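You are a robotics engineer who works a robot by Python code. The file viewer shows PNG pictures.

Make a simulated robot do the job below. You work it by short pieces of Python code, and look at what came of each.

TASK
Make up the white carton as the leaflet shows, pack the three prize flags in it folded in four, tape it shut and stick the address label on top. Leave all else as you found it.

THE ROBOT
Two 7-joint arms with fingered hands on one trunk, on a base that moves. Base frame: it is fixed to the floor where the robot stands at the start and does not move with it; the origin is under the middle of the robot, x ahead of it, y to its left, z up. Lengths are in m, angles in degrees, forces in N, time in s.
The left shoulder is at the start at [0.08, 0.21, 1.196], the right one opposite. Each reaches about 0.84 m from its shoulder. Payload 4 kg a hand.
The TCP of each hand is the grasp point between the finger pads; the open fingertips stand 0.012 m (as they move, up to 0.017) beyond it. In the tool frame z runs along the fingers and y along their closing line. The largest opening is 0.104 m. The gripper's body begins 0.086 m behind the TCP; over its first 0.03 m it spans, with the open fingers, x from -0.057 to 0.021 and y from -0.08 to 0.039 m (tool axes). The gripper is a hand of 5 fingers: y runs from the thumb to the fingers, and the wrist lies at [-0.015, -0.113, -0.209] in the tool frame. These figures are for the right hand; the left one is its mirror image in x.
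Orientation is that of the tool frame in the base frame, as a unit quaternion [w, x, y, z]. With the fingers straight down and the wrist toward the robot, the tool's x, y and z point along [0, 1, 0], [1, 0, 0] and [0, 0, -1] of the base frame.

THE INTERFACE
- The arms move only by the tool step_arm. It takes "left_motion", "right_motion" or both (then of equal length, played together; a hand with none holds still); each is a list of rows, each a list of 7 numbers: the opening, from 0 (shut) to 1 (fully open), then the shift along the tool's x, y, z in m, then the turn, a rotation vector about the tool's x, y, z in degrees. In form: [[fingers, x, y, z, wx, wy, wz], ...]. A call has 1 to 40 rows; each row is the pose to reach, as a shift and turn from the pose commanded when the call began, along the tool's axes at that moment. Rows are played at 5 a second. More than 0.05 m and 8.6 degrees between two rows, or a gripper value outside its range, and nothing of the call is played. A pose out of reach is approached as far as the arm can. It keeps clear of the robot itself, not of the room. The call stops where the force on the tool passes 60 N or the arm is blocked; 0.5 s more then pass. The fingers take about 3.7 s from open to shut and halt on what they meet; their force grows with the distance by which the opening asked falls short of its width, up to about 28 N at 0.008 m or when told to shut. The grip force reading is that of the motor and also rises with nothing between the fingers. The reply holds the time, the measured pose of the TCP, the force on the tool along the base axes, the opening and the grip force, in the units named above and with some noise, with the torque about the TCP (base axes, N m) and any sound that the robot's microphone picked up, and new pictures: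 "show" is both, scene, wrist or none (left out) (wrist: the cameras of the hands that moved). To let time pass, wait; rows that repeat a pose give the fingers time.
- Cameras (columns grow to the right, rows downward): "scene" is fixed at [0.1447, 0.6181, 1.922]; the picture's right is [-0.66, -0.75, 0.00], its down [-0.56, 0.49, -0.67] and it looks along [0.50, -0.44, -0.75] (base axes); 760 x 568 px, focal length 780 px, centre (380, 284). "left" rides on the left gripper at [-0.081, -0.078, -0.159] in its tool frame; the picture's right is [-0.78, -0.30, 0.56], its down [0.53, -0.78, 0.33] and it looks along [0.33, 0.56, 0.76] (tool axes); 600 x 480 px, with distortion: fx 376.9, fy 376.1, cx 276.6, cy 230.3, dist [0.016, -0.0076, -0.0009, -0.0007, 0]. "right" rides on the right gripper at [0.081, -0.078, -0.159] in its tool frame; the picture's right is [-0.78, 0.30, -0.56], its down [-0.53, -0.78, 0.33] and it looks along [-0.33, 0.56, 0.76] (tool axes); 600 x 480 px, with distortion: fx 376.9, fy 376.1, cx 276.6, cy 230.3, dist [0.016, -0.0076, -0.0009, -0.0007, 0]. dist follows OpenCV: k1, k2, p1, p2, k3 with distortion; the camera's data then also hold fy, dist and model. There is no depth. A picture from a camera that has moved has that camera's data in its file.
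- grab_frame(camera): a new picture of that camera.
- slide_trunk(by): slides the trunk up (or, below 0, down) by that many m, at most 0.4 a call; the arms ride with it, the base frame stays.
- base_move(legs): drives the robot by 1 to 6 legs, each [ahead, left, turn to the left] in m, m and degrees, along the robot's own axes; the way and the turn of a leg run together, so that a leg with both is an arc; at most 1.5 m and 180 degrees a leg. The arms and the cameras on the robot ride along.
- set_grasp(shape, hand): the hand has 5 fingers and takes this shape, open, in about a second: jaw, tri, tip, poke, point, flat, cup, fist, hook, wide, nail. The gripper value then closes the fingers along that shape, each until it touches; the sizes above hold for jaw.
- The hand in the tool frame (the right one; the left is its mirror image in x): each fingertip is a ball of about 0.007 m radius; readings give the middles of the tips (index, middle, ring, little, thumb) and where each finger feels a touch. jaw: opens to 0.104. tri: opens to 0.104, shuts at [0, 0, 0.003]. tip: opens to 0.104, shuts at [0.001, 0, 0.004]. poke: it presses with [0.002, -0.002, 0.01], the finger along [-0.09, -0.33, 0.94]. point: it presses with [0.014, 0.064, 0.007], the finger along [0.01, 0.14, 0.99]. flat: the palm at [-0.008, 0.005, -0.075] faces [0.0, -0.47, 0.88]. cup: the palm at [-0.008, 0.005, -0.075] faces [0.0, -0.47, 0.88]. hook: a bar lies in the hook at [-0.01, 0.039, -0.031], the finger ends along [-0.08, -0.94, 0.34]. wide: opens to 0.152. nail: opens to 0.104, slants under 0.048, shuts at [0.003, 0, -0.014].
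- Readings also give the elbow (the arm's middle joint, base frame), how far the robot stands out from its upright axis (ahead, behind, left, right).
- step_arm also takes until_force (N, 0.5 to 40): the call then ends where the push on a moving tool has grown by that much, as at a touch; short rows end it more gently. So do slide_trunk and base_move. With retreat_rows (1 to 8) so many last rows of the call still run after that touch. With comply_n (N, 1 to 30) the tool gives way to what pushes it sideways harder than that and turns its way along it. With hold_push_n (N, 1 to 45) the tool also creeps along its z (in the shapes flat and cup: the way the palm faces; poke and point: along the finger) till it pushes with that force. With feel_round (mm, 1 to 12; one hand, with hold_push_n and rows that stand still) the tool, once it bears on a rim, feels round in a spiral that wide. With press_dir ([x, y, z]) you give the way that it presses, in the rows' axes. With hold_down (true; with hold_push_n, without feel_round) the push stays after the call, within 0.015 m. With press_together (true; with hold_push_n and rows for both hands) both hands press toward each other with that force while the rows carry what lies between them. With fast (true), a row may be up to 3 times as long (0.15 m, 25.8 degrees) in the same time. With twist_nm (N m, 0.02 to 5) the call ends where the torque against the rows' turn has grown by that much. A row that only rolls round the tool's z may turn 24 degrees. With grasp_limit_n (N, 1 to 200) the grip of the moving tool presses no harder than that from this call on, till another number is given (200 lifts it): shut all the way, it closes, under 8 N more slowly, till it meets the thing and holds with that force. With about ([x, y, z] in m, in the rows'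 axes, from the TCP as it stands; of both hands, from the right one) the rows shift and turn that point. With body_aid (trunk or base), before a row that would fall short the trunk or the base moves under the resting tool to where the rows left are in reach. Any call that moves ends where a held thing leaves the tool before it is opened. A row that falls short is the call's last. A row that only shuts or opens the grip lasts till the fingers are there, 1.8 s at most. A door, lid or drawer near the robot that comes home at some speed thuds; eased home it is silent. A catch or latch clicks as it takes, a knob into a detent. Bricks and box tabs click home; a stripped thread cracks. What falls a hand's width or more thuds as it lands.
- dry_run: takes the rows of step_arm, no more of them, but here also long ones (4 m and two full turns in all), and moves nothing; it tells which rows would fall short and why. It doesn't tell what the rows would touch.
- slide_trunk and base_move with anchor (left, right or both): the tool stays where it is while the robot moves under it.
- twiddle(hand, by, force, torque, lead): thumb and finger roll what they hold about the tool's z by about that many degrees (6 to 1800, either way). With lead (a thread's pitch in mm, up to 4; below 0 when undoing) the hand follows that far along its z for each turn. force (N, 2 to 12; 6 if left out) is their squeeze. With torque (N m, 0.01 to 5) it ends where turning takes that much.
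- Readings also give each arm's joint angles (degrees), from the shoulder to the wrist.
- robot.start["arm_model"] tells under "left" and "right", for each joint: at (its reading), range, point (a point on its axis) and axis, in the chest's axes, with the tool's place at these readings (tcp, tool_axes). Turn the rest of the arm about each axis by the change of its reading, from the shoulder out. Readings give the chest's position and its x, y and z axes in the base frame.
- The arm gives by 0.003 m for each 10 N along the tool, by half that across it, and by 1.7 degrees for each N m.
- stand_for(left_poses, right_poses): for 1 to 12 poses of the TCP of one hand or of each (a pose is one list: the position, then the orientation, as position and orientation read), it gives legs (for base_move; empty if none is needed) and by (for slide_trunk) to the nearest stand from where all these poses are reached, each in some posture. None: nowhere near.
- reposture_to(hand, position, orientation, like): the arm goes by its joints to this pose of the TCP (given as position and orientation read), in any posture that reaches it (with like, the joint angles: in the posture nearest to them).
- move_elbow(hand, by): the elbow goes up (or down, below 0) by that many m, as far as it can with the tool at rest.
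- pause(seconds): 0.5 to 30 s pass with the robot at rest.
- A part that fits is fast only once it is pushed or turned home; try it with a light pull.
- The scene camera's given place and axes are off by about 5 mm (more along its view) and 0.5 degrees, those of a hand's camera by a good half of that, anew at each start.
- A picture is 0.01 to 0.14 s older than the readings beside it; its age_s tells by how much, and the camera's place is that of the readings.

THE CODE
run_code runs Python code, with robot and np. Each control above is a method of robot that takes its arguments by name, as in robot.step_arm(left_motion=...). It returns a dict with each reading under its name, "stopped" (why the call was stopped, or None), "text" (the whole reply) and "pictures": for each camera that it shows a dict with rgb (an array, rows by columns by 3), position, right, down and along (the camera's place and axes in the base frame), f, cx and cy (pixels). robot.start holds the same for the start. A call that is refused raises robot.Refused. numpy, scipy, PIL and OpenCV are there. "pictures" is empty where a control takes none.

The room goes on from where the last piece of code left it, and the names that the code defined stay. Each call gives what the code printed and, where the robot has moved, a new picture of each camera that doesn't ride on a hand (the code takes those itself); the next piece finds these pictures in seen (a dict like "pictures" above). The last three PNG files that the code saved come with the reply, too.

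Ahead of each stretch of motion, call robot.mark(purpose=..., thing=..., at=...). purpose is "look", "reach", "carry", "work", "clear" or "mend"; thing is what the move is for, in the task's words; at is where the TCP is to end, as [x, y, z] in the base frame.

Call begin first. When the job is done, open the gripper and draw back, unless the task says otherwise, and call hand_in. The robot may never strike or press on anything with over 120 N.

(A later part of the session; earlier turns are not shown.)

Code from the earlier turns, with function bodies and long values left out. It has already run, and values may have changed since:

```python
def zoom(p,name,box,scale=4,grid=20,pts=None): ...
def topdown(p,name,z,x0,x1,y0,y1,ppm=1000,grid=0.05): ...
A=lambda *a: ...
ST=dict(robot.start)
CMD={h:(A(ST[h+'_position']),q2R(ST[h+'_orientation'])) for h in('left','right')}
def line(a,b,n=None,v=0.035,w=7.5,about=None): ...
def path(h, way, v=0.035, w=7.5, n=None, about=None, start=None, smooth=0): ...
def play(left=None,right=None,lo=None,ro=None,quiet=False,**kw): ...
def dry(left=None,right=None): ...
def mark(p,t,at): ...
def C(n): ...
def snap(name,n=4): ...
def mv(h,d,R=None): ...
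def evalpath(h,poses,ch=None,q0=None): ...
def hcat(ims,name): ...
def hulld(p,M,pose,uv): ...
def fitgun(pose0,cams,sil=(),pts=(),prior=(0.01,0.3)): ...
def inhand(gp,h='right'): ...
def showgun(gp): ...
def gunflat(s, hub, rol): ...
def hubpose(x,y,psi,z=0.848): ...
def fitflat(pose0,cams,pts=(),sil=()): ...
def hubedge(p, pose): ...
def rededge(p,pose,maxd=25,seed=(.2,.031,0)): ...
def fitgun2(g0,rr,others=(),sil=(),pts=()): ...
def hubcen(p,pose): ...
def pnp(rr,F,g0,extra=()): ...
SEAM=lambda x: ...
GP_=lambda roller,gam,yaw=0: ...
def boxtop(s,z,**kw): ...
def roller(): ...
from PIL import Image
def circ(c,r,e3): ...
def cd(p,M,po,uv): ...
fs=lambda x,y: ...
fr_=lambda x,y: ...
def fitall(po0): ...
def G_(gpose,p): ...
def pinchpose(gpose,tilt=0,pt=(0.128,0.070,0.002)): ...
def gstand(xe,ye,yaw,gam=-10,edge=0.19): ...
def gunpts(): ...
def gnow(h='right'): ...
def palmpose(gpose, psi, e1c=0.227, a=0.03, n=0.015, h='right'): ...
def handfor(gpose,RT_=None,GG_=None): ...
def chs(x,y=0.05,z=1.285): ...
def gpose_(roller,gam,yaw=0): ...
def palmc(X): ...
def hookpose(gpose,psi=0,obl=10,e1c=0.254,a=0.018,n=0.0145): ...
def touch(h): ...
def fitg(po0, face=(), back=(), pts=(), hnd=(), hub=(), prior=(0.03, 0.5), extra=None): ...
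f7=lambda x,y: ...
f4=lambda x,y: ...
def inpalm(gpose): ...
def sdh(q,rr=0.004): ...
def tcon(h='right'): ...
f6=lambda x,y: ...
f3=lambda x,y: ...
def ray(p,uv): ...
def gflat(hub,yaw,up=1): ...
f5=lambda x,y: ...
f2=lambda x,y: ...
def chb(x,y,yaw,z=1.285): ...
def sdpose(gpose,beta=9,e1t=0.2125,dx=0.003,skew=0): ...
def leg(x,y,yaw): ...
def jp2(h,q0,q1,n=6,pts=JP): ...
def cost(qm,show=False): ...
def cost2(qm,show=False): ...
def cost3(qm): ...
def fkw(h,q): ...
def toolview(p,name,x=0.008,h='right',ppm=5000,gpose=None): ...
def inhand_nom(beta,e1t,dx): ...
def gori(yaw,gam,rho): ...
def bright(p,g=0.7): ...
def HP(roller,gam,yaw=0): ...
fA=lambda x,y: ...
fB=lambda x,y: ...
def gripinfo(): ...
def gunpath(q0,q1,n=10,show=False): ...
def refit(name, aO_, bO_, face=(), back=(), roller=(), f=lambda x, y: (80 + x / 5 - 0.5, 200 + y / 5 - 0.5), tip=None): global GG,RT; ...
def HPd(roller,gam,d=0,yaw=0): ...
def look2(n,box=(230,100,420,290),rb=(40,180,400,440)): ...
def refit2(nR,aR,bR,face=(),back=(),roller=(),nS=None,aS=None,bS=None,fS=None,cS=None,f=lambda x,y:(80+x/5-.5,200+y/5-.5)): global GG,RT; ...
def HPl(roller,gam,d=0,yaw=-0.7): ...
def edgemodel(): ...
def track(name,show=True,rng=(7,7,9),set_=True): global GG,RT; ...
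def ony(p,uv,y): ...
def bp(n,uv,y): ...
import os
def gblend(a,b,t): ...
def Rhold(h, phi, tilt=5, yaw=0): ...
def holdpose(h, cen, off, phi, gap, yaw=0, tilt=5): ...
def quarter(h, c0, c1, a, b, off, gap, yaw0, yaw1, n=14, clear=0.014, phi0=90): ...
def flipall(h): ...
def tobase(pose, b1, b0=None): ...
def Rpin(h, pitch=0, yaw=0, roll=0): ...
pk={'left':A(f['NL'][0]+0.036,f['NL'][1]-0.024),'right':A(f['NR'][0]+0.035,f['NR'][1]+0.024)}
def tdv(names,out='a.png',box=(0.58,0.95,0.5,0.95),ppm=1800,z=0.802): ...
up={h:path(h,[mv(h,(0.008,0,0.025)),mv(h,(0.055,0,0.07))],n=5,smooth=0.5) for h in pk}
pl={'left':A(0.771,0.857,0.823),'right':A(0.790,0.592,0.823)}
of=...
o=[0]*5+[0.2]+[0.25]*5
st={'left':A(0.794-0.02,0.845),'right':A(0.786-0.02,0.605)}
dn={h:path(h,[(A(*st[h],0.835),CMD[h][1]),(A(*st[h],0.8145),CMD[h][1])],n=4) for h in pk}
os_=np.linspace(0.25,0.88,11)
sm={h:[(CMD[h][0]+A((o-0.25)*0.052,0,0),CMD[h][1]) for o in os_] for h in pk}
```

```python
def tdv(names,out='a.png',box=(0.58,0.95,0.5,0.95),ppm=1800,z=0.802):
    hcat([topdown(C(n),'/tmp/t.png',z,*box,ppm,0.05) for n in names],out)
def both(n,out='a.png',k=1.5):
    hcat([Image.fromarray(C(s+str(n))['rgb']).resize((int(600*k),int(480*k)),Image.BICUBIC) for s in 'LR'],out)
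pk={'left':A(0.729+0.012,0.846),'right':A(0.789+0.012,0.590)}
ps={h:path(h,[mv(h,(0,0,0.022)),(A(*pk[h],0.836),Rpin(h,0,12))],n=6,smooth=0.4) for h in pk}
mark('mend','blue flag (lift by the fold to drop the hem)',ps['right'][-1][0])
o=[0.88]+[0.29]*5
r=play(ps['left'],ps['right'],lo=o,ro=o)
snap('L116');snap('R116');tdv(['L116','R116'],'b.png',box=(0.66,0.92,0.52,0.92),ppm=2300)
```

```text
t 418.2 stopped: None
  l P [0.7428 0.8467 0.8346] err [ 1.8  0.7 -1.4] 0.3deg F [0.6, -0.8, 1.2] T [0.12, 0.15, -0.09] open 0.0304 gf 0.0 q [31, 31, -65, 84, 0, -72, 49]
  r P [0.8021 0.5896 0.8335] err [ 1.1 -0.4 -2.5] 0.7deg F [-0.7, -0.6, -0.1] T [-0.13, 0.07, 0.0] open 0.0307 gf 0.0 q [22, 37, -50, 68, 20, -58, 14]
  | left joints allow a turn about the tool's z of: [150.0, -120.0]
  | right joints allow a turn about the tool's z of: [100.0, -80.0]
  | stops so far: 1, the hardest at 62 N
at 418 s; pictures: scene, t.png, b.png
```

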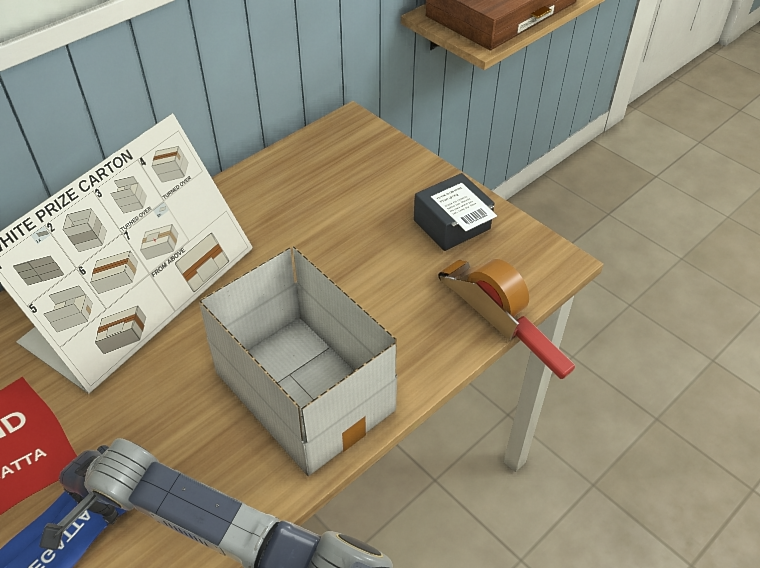

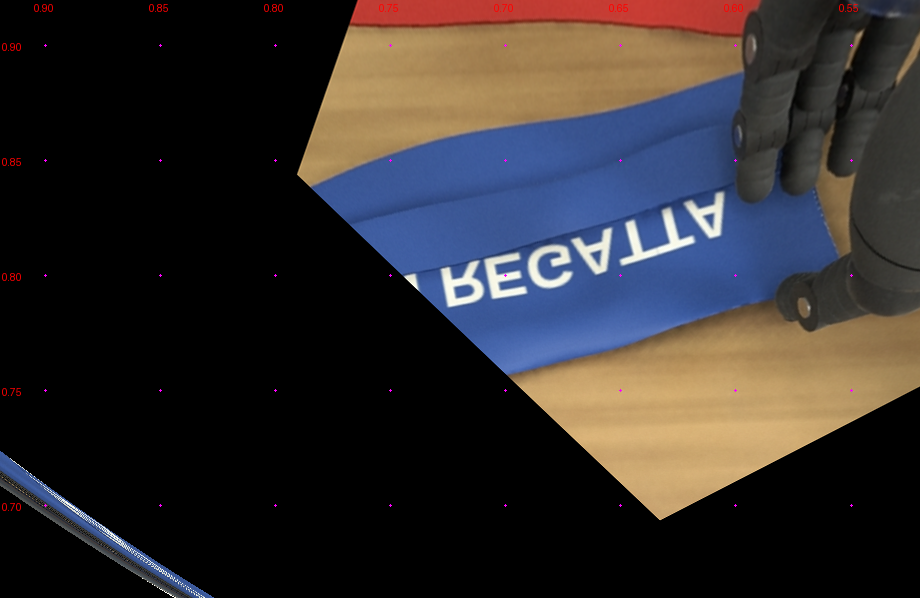

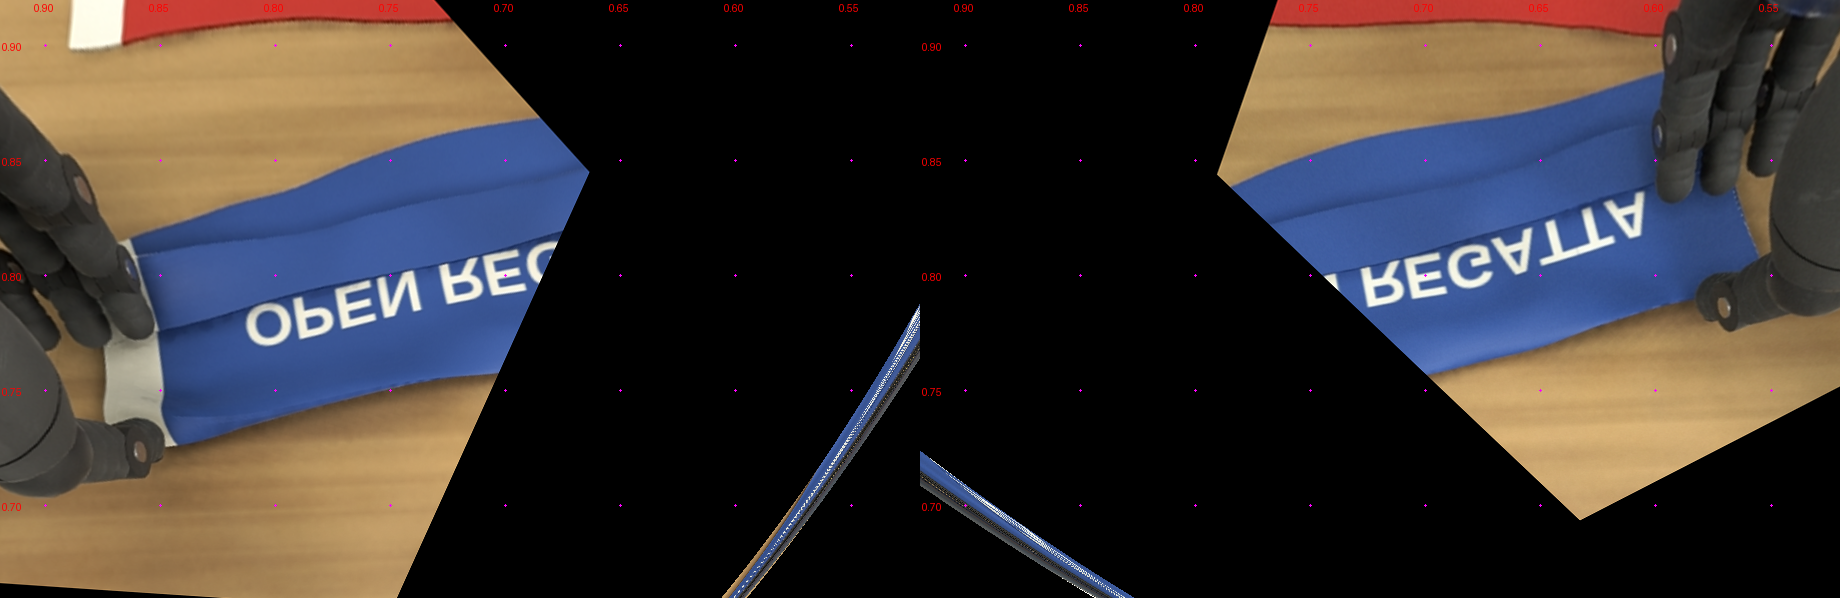

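```python
def pinch(pts,Rs,o,zc=0.8135,push=4.5):
    dn={h:line(CMD[h],(A(pts[h][0],pts[h][1],zc),Rs[h]),n=2) for h in pts}
    r=play(dn.get('left'),dn.get('right'),lo=o,ro=o,quiet=True)
    g=lambda h:[CMD[h]]*3 if h in pts else None
    r=play(g('left'),g('right'),lo=[o,o,0],ro=[o,o,0],hold_push_n=push);return r
pk={'left':A(0.738,0.848),'right':A(0.803,0.578)}
r=pinch(pk,{h:Rpin(h,0,12) for h in pk},0.29)
hg={'left':A(0.80,0.853,0.945),'right':A(0.80,0.579,0.945)}
ps={h:path(h,[mv(h,(0.004,0,0.03)),(hg[h],Rpin(h,0,0))],n=7,smooth=0.5) for h in pk}
r=play(ps['left'],ps['right'],lo=0,ro=0)
snap('L117');snap('R117');snap('sc117');both(117)
```

```text
t 422.0 stopped: None
  l P [0.7388 0.8487 0.8147] err [0.8 0.7 1.2] 0.3deg F [0.0, -2.7, 3.5] T [0.3, 0.04, 0.17] open 0.0 gf 28.0 q [32, 29, -66, 82, -1, -68, 49]
  r P [0.8038 0.5769 0.8146] err [ 0.8 -1.1  1.1] 0.5deg F [-0.7, -0.9, 4.9] T [-0.24, 0.15, -0.03] open 0.0 gf 28.0 q [23, 36, -50, 65, 20, -55, 11]
  | left_mean force: [1.01, -2.9, 4.82]
  | right_mean force: [-0.08, 0.73, 4.87]
  | left joints allow a turn about the tool's z of: [140.0, -120.0]
  | right joints allow a turn about the tool's z of: [100.0, -80.0]
  | stops so far: 1, the hardest at 62 N
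t 423.9 stopped: None
  l P [0.8004 0.8526 0.9441] err [ 0.4 -0.4 -0.9] 0.3deg F [-0.4, -1.1, 0.7] T [0.24, -0.07, 0.01] open 0.0 gf 28.0 q [27, 49, -56, 82, 21, -77, 32]
  r P [0.7995 0.5803 0.9428] err [-0.5  1.3 -2.2] 0.2deg F [0.0, 0.6, -2.4] T [-0.15, -0.12, -0.05] open 0.0 gf 28.2 q [20, 44, -47, 81, 15, -79, 28]
  | left joints allow a turn about the tool's z of: [110.0, -110.0]
  | right joints allow a turn about the tool's z of: [110.0, -110.0]
  | stops so far: 1, the hardest at 62 N
at 424 s; pictures: scene, a.png
```

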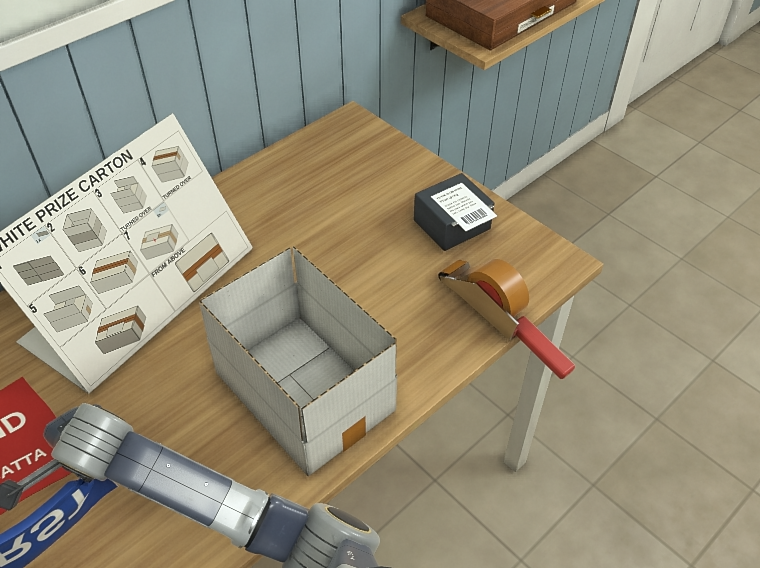

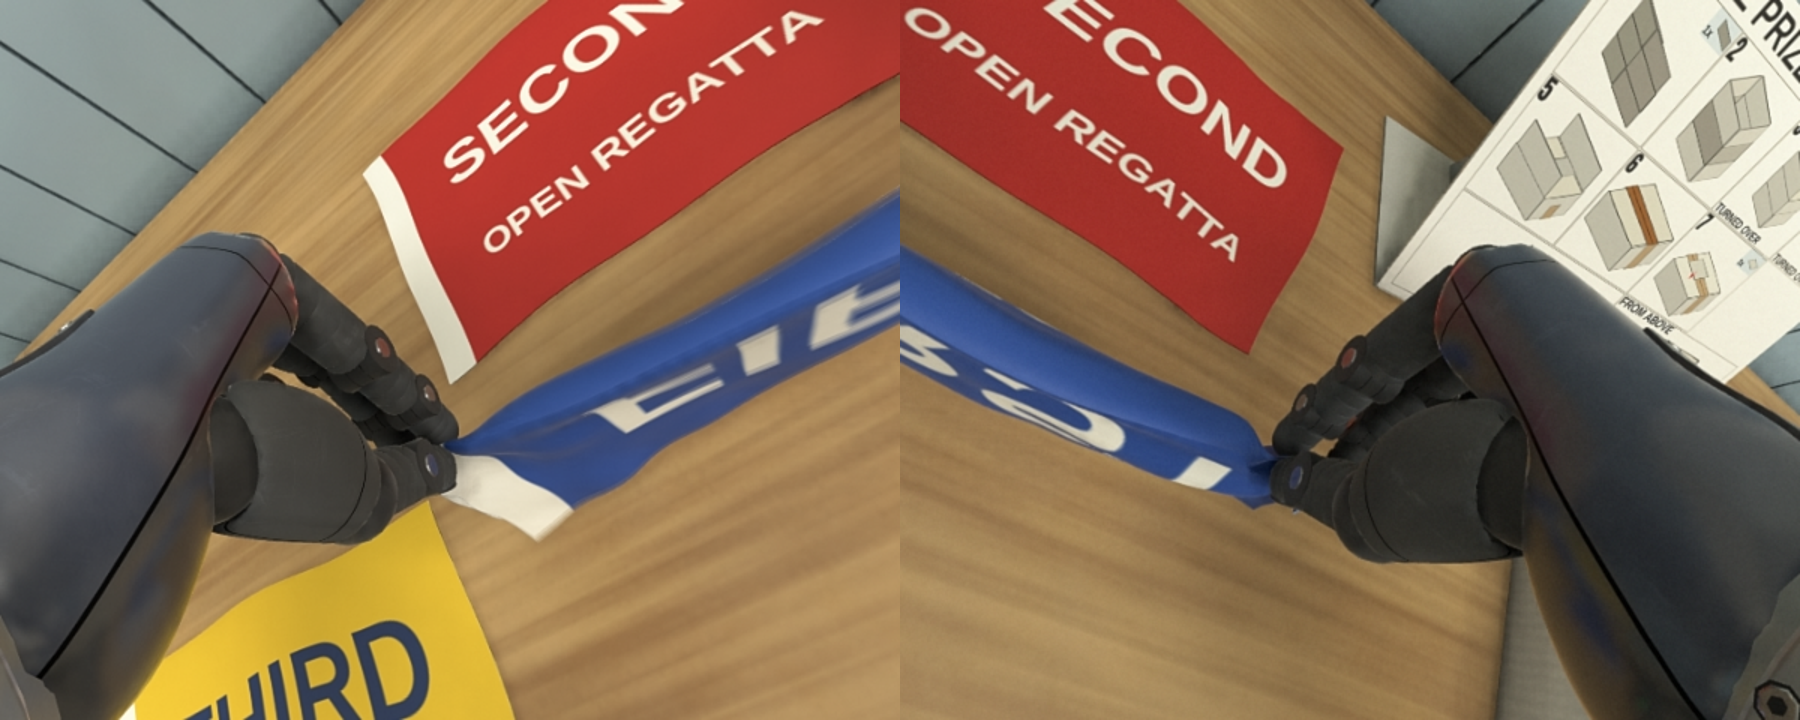

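```python
def laydown(x0,x1,ys,Rs,zt=0.822,o=0.22,n=7,ztouch=0.912):
    ps={h:path(h,[(A(x0,ys[h],ztouch),Rs[h]),(A(x1+0.025*np.sign(x0-x1),ys[h],zt+0.008),Rs[h]),(A(x1,ys[h],zt),Rs[h])],n=n,smooth=0.4) for h in ys}
    of={h:[ps[h][-1]]+[(ps[h][-1][0]+A(dx,0,dz),Rs[h]) for dx,dz in((0,0.015),(0.005,0.045),(0.02,0.08))] for h in ys}
    oo=[0]*n+[o]*4
    return play(ps['left']+of['left'],ps['right']+of['right'],lo=oo,ro=oo)
mark('work','blue flag (lay the halved flag down)',(0.675,0.579,0.822))
r=laydown(0.79,0.675,{'left':0.854,'right':0.578},{h:Rpin(h) for h in pk})
snap('L118');snap('R118');snap('sc118');both(118)
tdv(['L118','R118'],'b.png',box=(0.62,0.88,0.52,0.92),ppm=2300)
```

```text
t 427.6 stopped: None
  l P [0.6954 0.8535 0.9014] err [ 0.4 -0.5 -0.6] 0.3deg F [0.1, -2.2, 1.0] T [0.24, 0.09, 0.05] open 0.0246 gf 0.1 q [42, 28, -66, 103, 8, -81, 30]
  r P [0.6952 0.5797 0.9001] err [ 0.2  1.7 -1.9] 0.2deg F [-1.4, -1.1, -1.8] T [-0.04, -0.32, -0.02] open 0.0241 gf 0.1 q [31, 22, -54, 102, 3, -81, 25]
  | left joints allow a turn about the tool's z of: [200.0, -60.0]
  | right joints allow a turn about the tool's z of: [70.0, -200.0]
  | stops so far: 1, the hardest at 62 N
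at 428 s; pictures: scene, a.png, t.png, b.png
```

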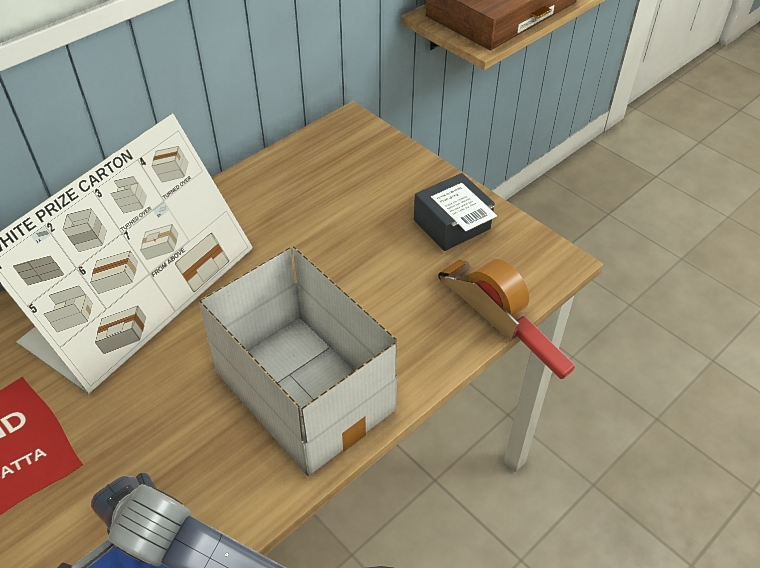

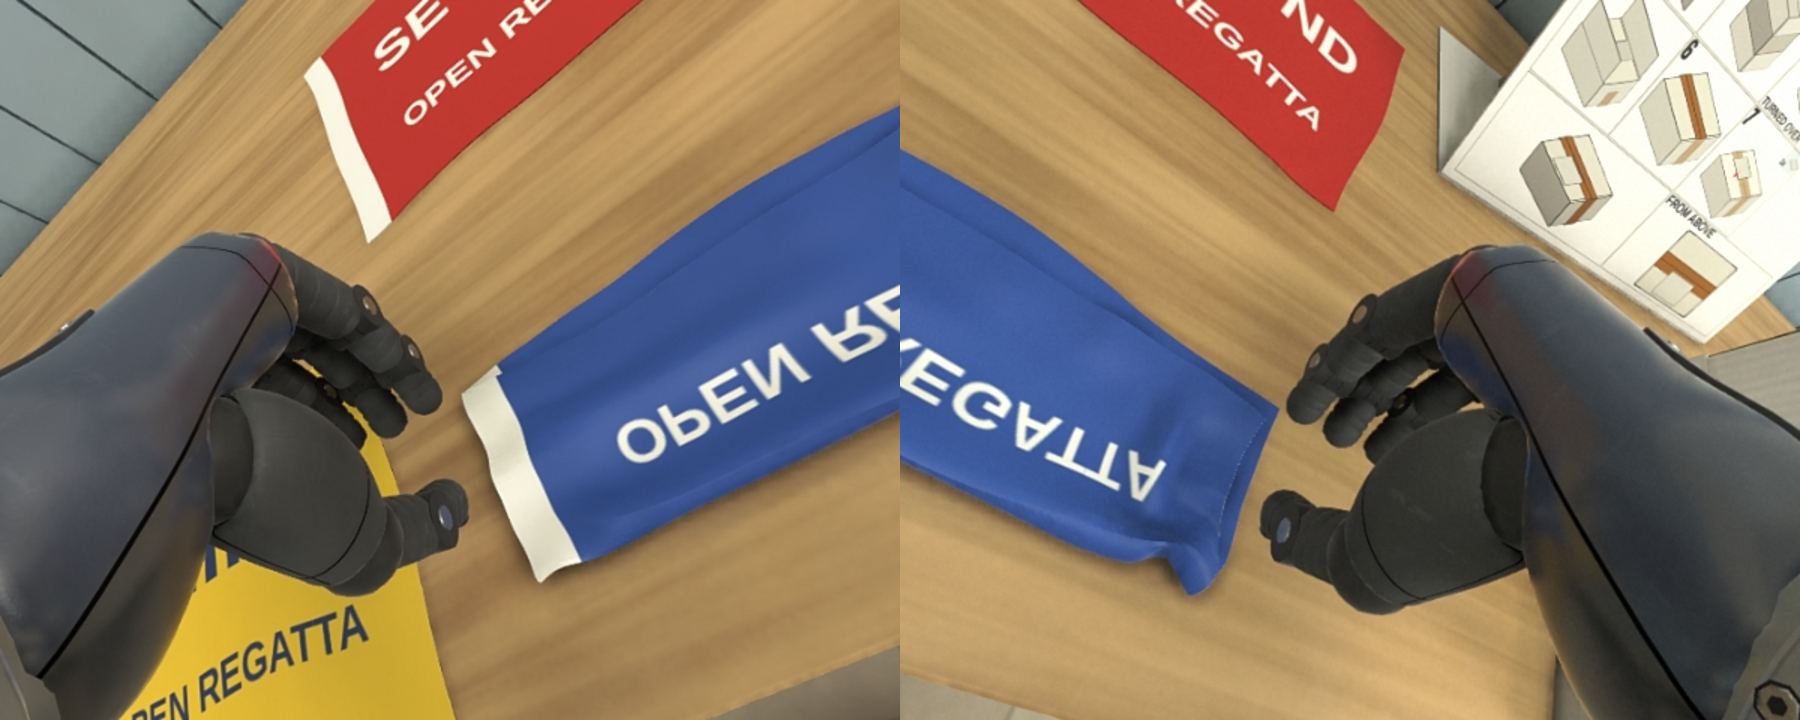

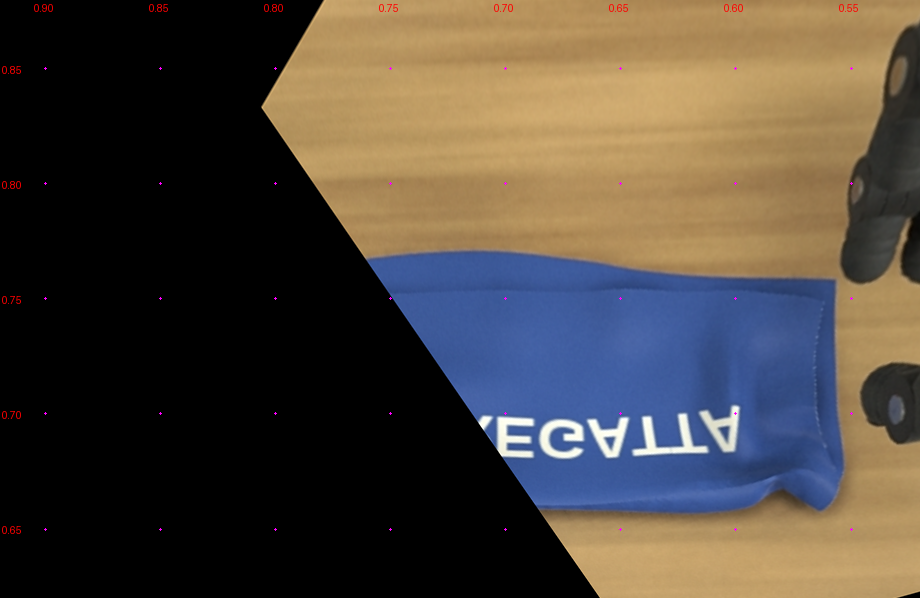

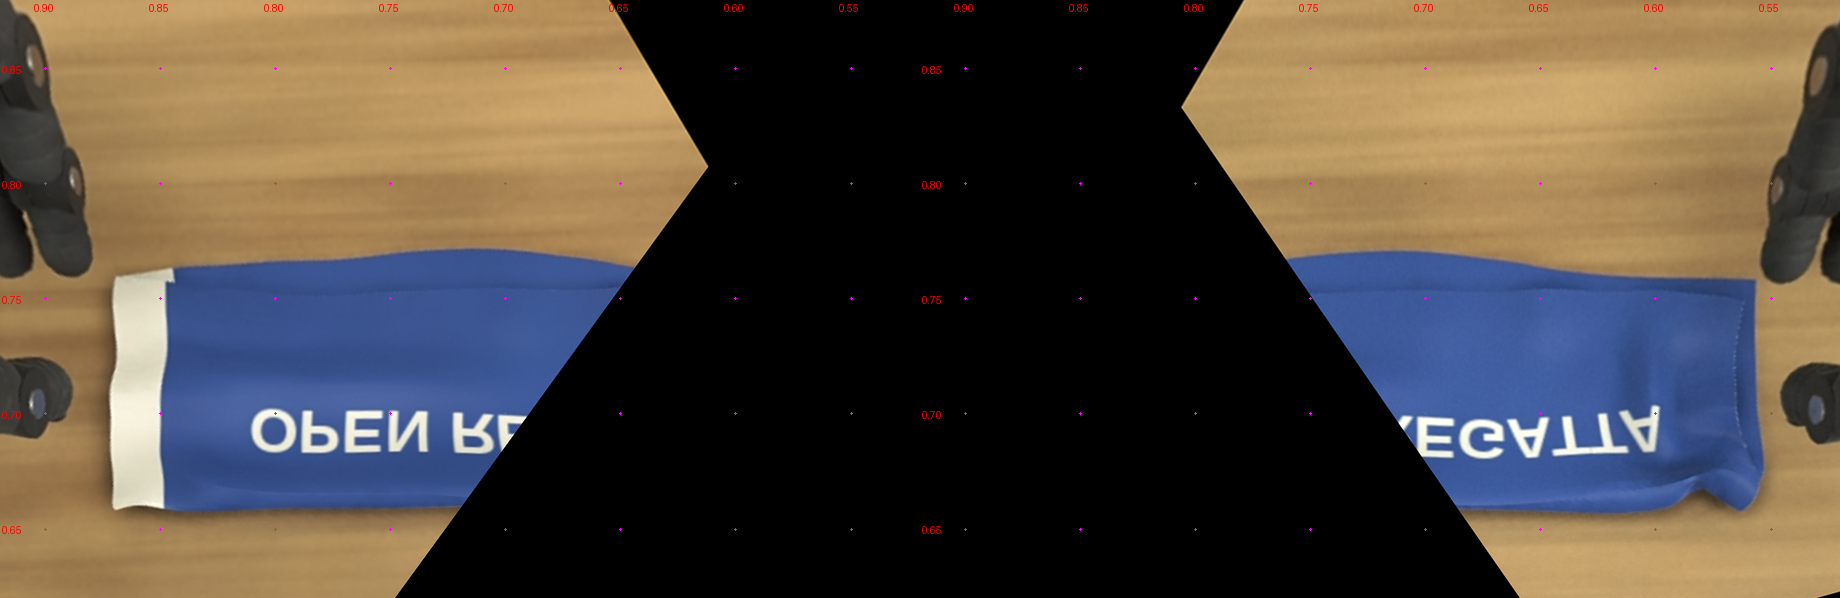

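```python
def boxway(zf=0.806,y=0.215,x0=0.705,x1=0.85):
    R=lambda p:Rpin('right',p,0,7)
    top=(A(x0+0.01,y,1.185),R(32))
    return [top,(A(x0-0.005,y,1.05),R(12)),(A(x0,y,zf+0.158),R(0)),(A(x1-0.02,y,zf+0.036),R(-4)),(A(x1,y,zf+0.026),R(-4))]
print(Rpin('right',0,0,7)[:,2])
gp=(A(0.710,0.713,0.8135),Rpin('right',0,90))
ps=path('right',[(gp[0]+A(0,0,0.022),gp[1])]);mm,ee,els,qs=evalpath('right',ps[::2]+[ps[-1]]);print(mm,ee,qs[-1].round(0),els[-1])
for b in((0.25,0.50,0,1.25),(0.25,0.45,0,1.25),(0.25,0.45,0,1.3),(0.28,0.45,0,1.3)):
    ch=chb(*b);w=boxway();p2=path('right',w[1:],start=w[0])
    mm,ee,els,qs=evalpath('right',[w[0]]+p2[::2]+[p2[-1]],ch,A(30,40,-50,110,10,-90,30));print(b,mm,ee,qs[0].round(0),qs[-1].round(0))
```

```text
[ 0.      0.1219 -0.9925]
36.483698609928794 6.739272786257088e-06 [ 13.  46. -54.  58.  69. -72. -66.] [0.4707 0.4396 1.0328]
(0.25, 0.5, 0, 1.25) 15.833342897670548 1.162693891629216e-05 [ 56.  41. -27. 131.  41. -92.  14.] [ 40.  38. -44.  66.  32. -61.  -0.]
(0.25, 0.45, 0, 1.25) 11.779189417653356 9.413301580535704e-06 [ 49.  43. -33. 135.  31. -95.  24.] [ 37.  37. -49.  69.  29. -61.   9.]
(0.25, 0.45, 0, 1.3) 10.501262793256984 1.3860517958106441e-05 [ 53.  26. -38. 136.  24. -85.  14.] [ 33.  33. -43.  61.  27. -54.   4.]
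(0.28, 0.45, 0, 1.3) 4.8671503330701285 1.7820787005293395e-05 [ 55.  22. -36. 142.  26. -88.  11.] [ 37.  27. -42.  69.  24. -57.   2.]
at 428 s; pictures: none, as the robot has not moved
```

```python
pr=path('right',[(gp[0]+A(0,0,0.022),gp[1])]);n=len(pr)
pl=path('left',[(A(0.68,0.97,0.99),Rpin('left',10,0))],n=n)
r=dry(pl,pr)
mark('reach','blue flag (middle of the halved flag)',gp[0])
r=play(pl,pr,lo=0.36,ro=0.36,quiet=True)
mark('work','blue flag (second fold)',gp[0]+A(0,0,0.2))
r=pinch({'right':gp[0]},{'right':gp[1]},0.36)
snap('R119')
ps=path('right',[mv('right',(0,0,0.19))],n=8)
r=play(right=ps,ro=0)
snap('L120');snap('R120');snap('sc120');both(120)
Image.fromarray(C('R119')['rgb']).resize((900,720),Image.BICUBIC).save('b.png')
```

```text
every row is in reach
left fingertips at the last pose, as now bent (base frame): [[0.7, 0.964, 0.989], [0.7, 0.981, 0.989], [0.699, 0.997, 0.993], [0.699, 1.013, 1.005], [0.661, 0.97, 0.983]]
right fingertips at the last pose, as now bent (base frame): [[0.704, 0.732, 0.829], [0.721, 0.732, 0.829], [0.737, 0.733, 0.833], [0.753, 0.735, 0.845], [0.71, 0.694, 0.83]]
t 434.3 stopped: None
  r P [0.7098 0.7141 0.8142] err [-0.2  1.1  0.7] 0.3deg F [0.5, -0.9, 5.6] T [-0.19, 0.01, 0.05] open 0.0 gf 27.9 q [12, 45, -55, 54, 70, -68, -67]
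  | left_mean force: [1.51, -2.35, 0.1]
  | right_mean force: [-1.12, -0.99, 5.28]
  | right joints allow a turn about the tool's z of: [190.0, -50.0]
  | stops so far: 1, the hardest at 62 N
t 437.2 stopped: None
  r P [0.7085 0.7131 1.0029] err [-1.3 -1.  -1.3] 0.0deg F [0.2, 0.1, -0.6] T [-0.07, -0.06, -0.11] open 0.0 gf 2.6 q [14, 60, -50, 71, 74, -87, -47]
  | right joints allow a turn about the tool's z of: [120.0, -70.0]
  | stops so far: 1, the hardest at 62 N
at 437 s; pictures: scene, a.png, b.png
```

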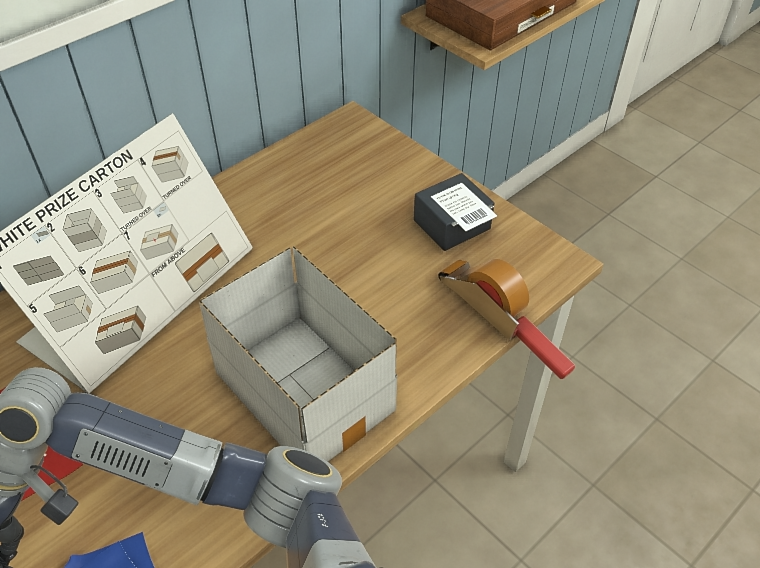

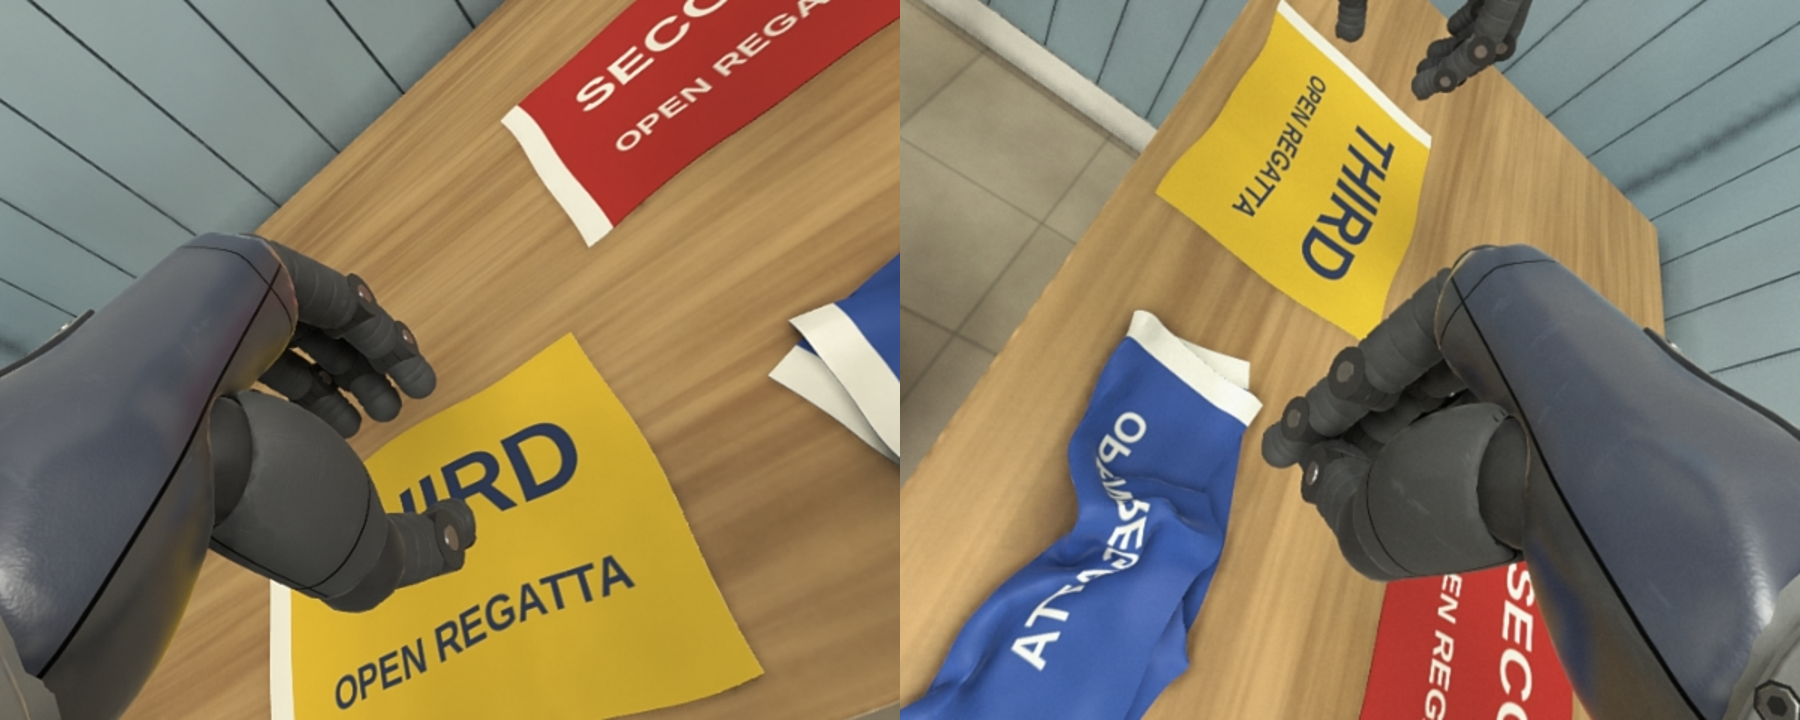

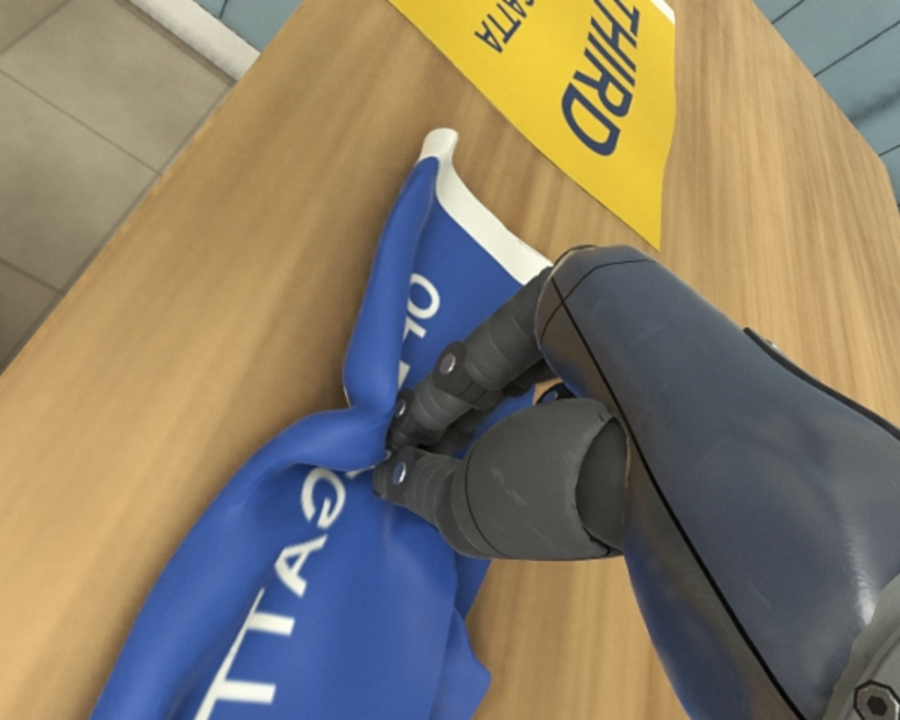

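```python
print(ST['right_fingertips']);print(r['text'])
tdv(['R119','R120'],'b.png',box=(0.6,0.86,0.52,0.92),ppm=2300)
zoom(C('R120'),'a.png',(200,230,360,380),scale=5,grid=None)
```

```text
[[0.0092, -0.0002, 0.0037], [-0.0118, 0.0007, 0.0029], [-0.0272, 0.0038, 0.0002], [-0.0425, 0.0053, -0.012], [-0.0016, 0.003, -0.0043]]
time_s: 437.2
left_position: [0.6806, 0.9705, 0.9892]
left_orientation: [0.062, 0.704, 0.704, 0.062]
left_ft_force: [1.7, -2.1, 0.1]
left_torque: [0.25, 0.1, 0.24]
left_opening: 0.0374
left_grasp_force: 0.0
left_shape: jaw
left_fingertips: [[-0.006, 0.0259, 0.0038], [0.0108, 0.0251, 0.0037], [0.0266, 0.0261, 0.0007], [0.0433, 0.0277, -0.0119], [-0.0003, -0.0277, 0.003]]
left_joint angles: [65.9, 28.4, -62.2, 117.9, 21.6, -81.2, 11.2]
left_elbow: [0.311, 1.051, 0.981]
right_position: [0.7085, 0.7131, 1.0029]
right_orientation: [-0.002, 0.001, 1.0, -0.001]
right_ft_force: [0.2, 0.1, -0.6]
right_torque: [-0.07, -0.06, -0.11]
right_opening: 0.0
right_grasp_force: 2.6
right_shape: jaw
right_fingertips: [[0.0092, -0.0002, 0.0037], [-0.0118, 0.0007, 0.0029], [-0.0272, 0.0038, 0.0002], [-0.0425, 0.0053, -0.012], [-0.0016, 0.003, -0.0043]]
right_joint angles: [14.5, 60.3, -50.4, 71.8, 74.7, -87.6, -47.4]
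right_elbow: [0.513, 0.422, 1.089]
right joints allow a turn about the tool's z of: [120.0, -70.0]
trunk travel left (down, up): [-0.624, 0.216]
robot x, y, heading: [0.193, 0.7104, 0.0]
stands out: [0.58, 0.27, 0.4, 0.36]
chest position: [0.1943, 0.7116, 1.2488]
chest axes: [[1.0, -0.0026, -0.0026], [0.0026, 1.0, -0.0005], [0.0026, 0.0004, 1.0]]
stops so far: 1, the hardest at 62 N
at 437 s; pictures: t.png, b.png, a.png
```

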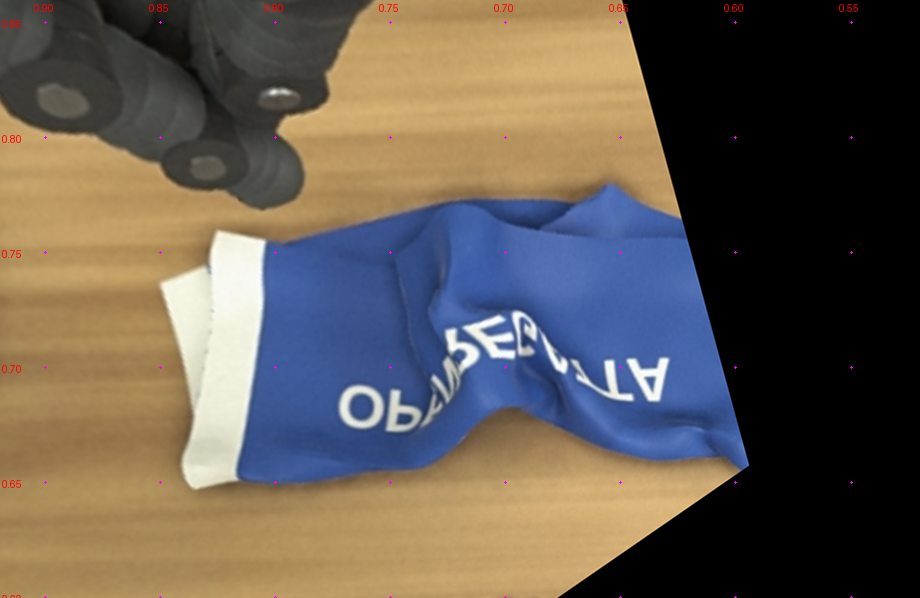

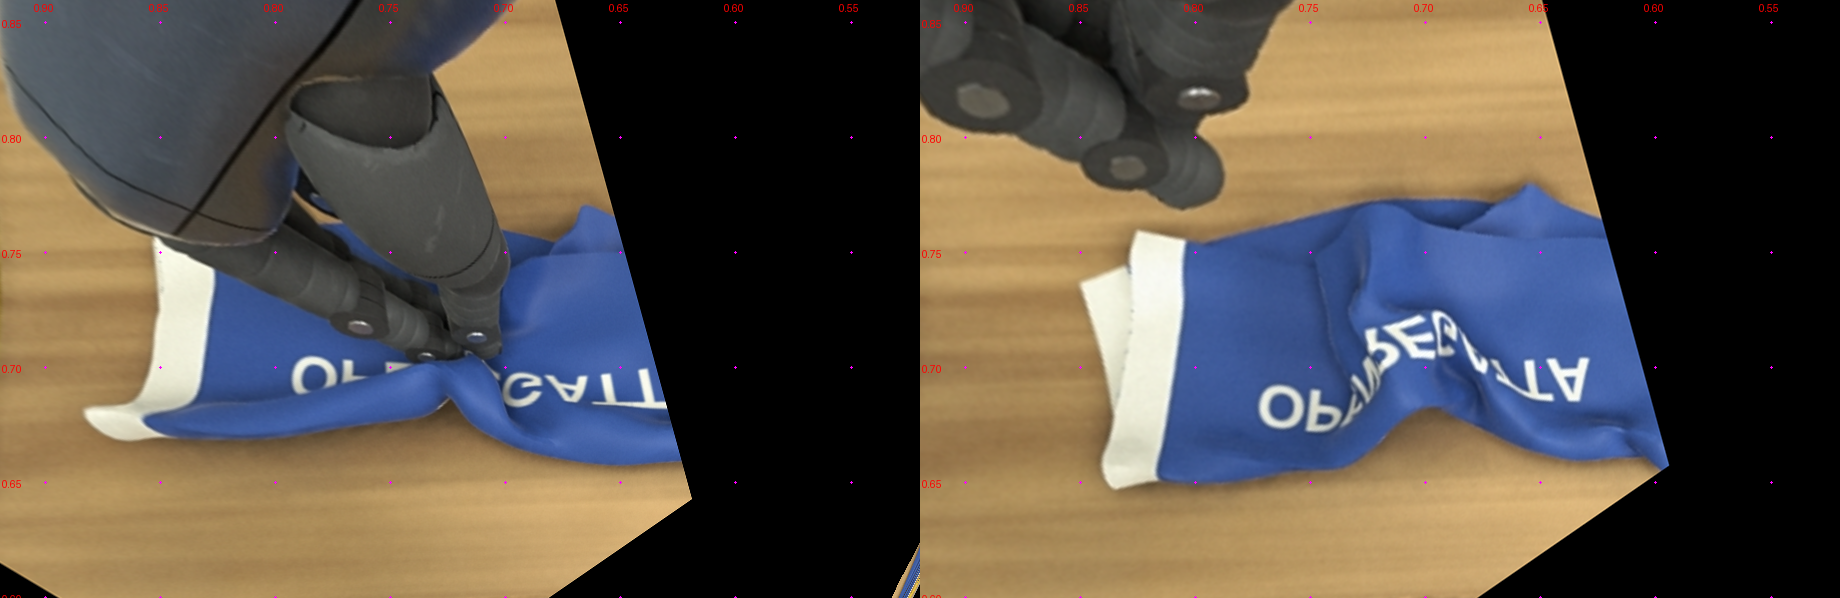

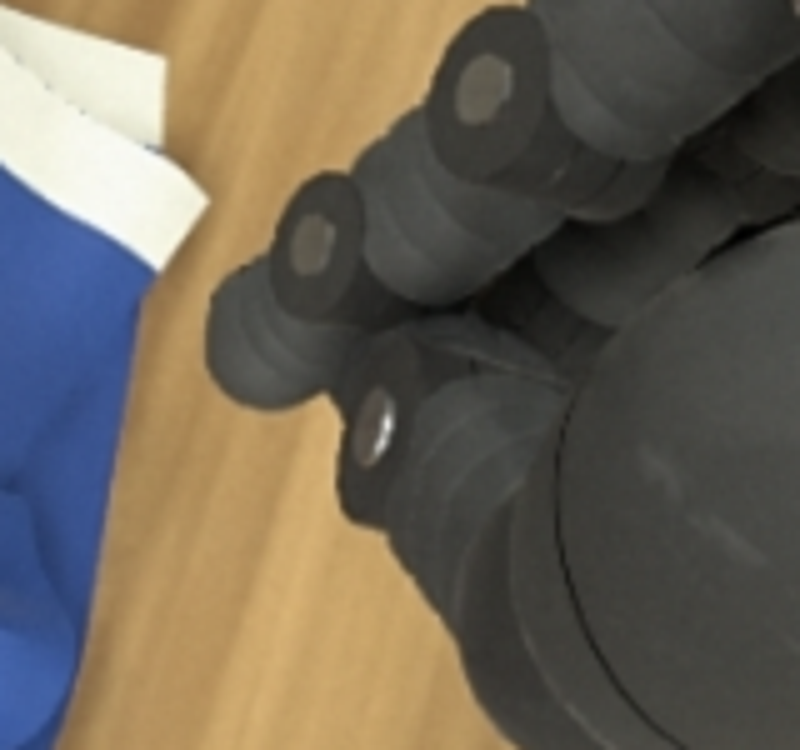

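```python
def pinch(pts,Rs,o,zc=0.8135,push=4.5,lim=10):
    dn={h:line(CMD[h],(A(pts[h][0],pts[h][1],zc),Rs[h]),n=2) for h in pts}
    r=play(dn.get('left'),dn.get('right'),lo=o,ro=o,quiet=True)
    g=lambda h:[CMD[h]]*3 if h in pts else None
    r=play(g('left'),g('right'),lo=[o,o,0],ro=[o,o,0],hold_push_n=push,grasp_limit_n=lim)
    for h in pts: print(h,ST[h+'_fingertips'])
    return r
gp=(A(0.724,0.711,0.8135),Rpin('right',0,90))
pr=path('right',[(gp[0]+A(0,0,0.024),gp[1])],n=7)
mark('mend','blue flag (pinch its middle again)',gp[0])
r=play(right=pr,ro=0.36,quiet=True)
r=pinch({'right':gp[0]},{'right':gp[1]},0.36)
snap('R121')
ps=path('right',[mv('right',(0,0,0.075))],n=4)
mark('work','blue flag (second fold)',gp[0]+A(0,0,0.2))
r=play(right=ps,ro=0);print(ST['right_fingertips'])
snap('R122');snap('sc122')
hcat([Image.fromarray(C(n)['rgb']).resize((900,720),Image.BICUBIC) for n in('R121','R122')],'a.png')
```

```text
t 443.1 stopped: None
  r P [0.724  0.7099 0.8155] err [ 0.  -1.1  2. ] 0.4deg F [-0.9, 0.6, 6.1] T [-0.41, -0.03, 0.06] open 0.0 gf 10.4 q [10, 47, -53, 51, 70, -69, -70]
  | left_mean force: [1.76, -2.26, -0.05]
  | right_mean force: [-0.69, 1.01, 5.09]
  | right joints allow a turn about the tool's z of: [180.0, -40.0]
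  | stops so far: 1, the hardest at 62 N
right [[0.0069, 0.0042, 0.0035], [-0.0118, 0.0064, 0.0048], [-0.0276, 0.0003, 0.0007], [-0.0431, 0.0016, -0.0119], [-0.001, -0.0104, 0.0048]]
t 444.4 stopped: None
  r P [0.7234 0.7097 0.8893] err [-0.6 -0.2 -1.2] 0.2deg F [-0.2, -0.3, -0.8] T [-0.03, -0.07, -0.15] open 0.0 gf 10.1 q [13, 50, -51, 61, 69, -77, -61]
  | right joints allow a turn about the tool's z of: [200.0, -60.0]
  | stops so far: 1, the hardest at 62 N
[[0.0069, 0.0029, 0.0046], [-0.0118, 0.0064, 0.0048], [-0.0276, 0.0003, 0.0007], [-0.0431, 0.0016, -0.0119], [-0.001, -0.0104, 0.0048]]
at 445 s; pictures: scene, a.png
```

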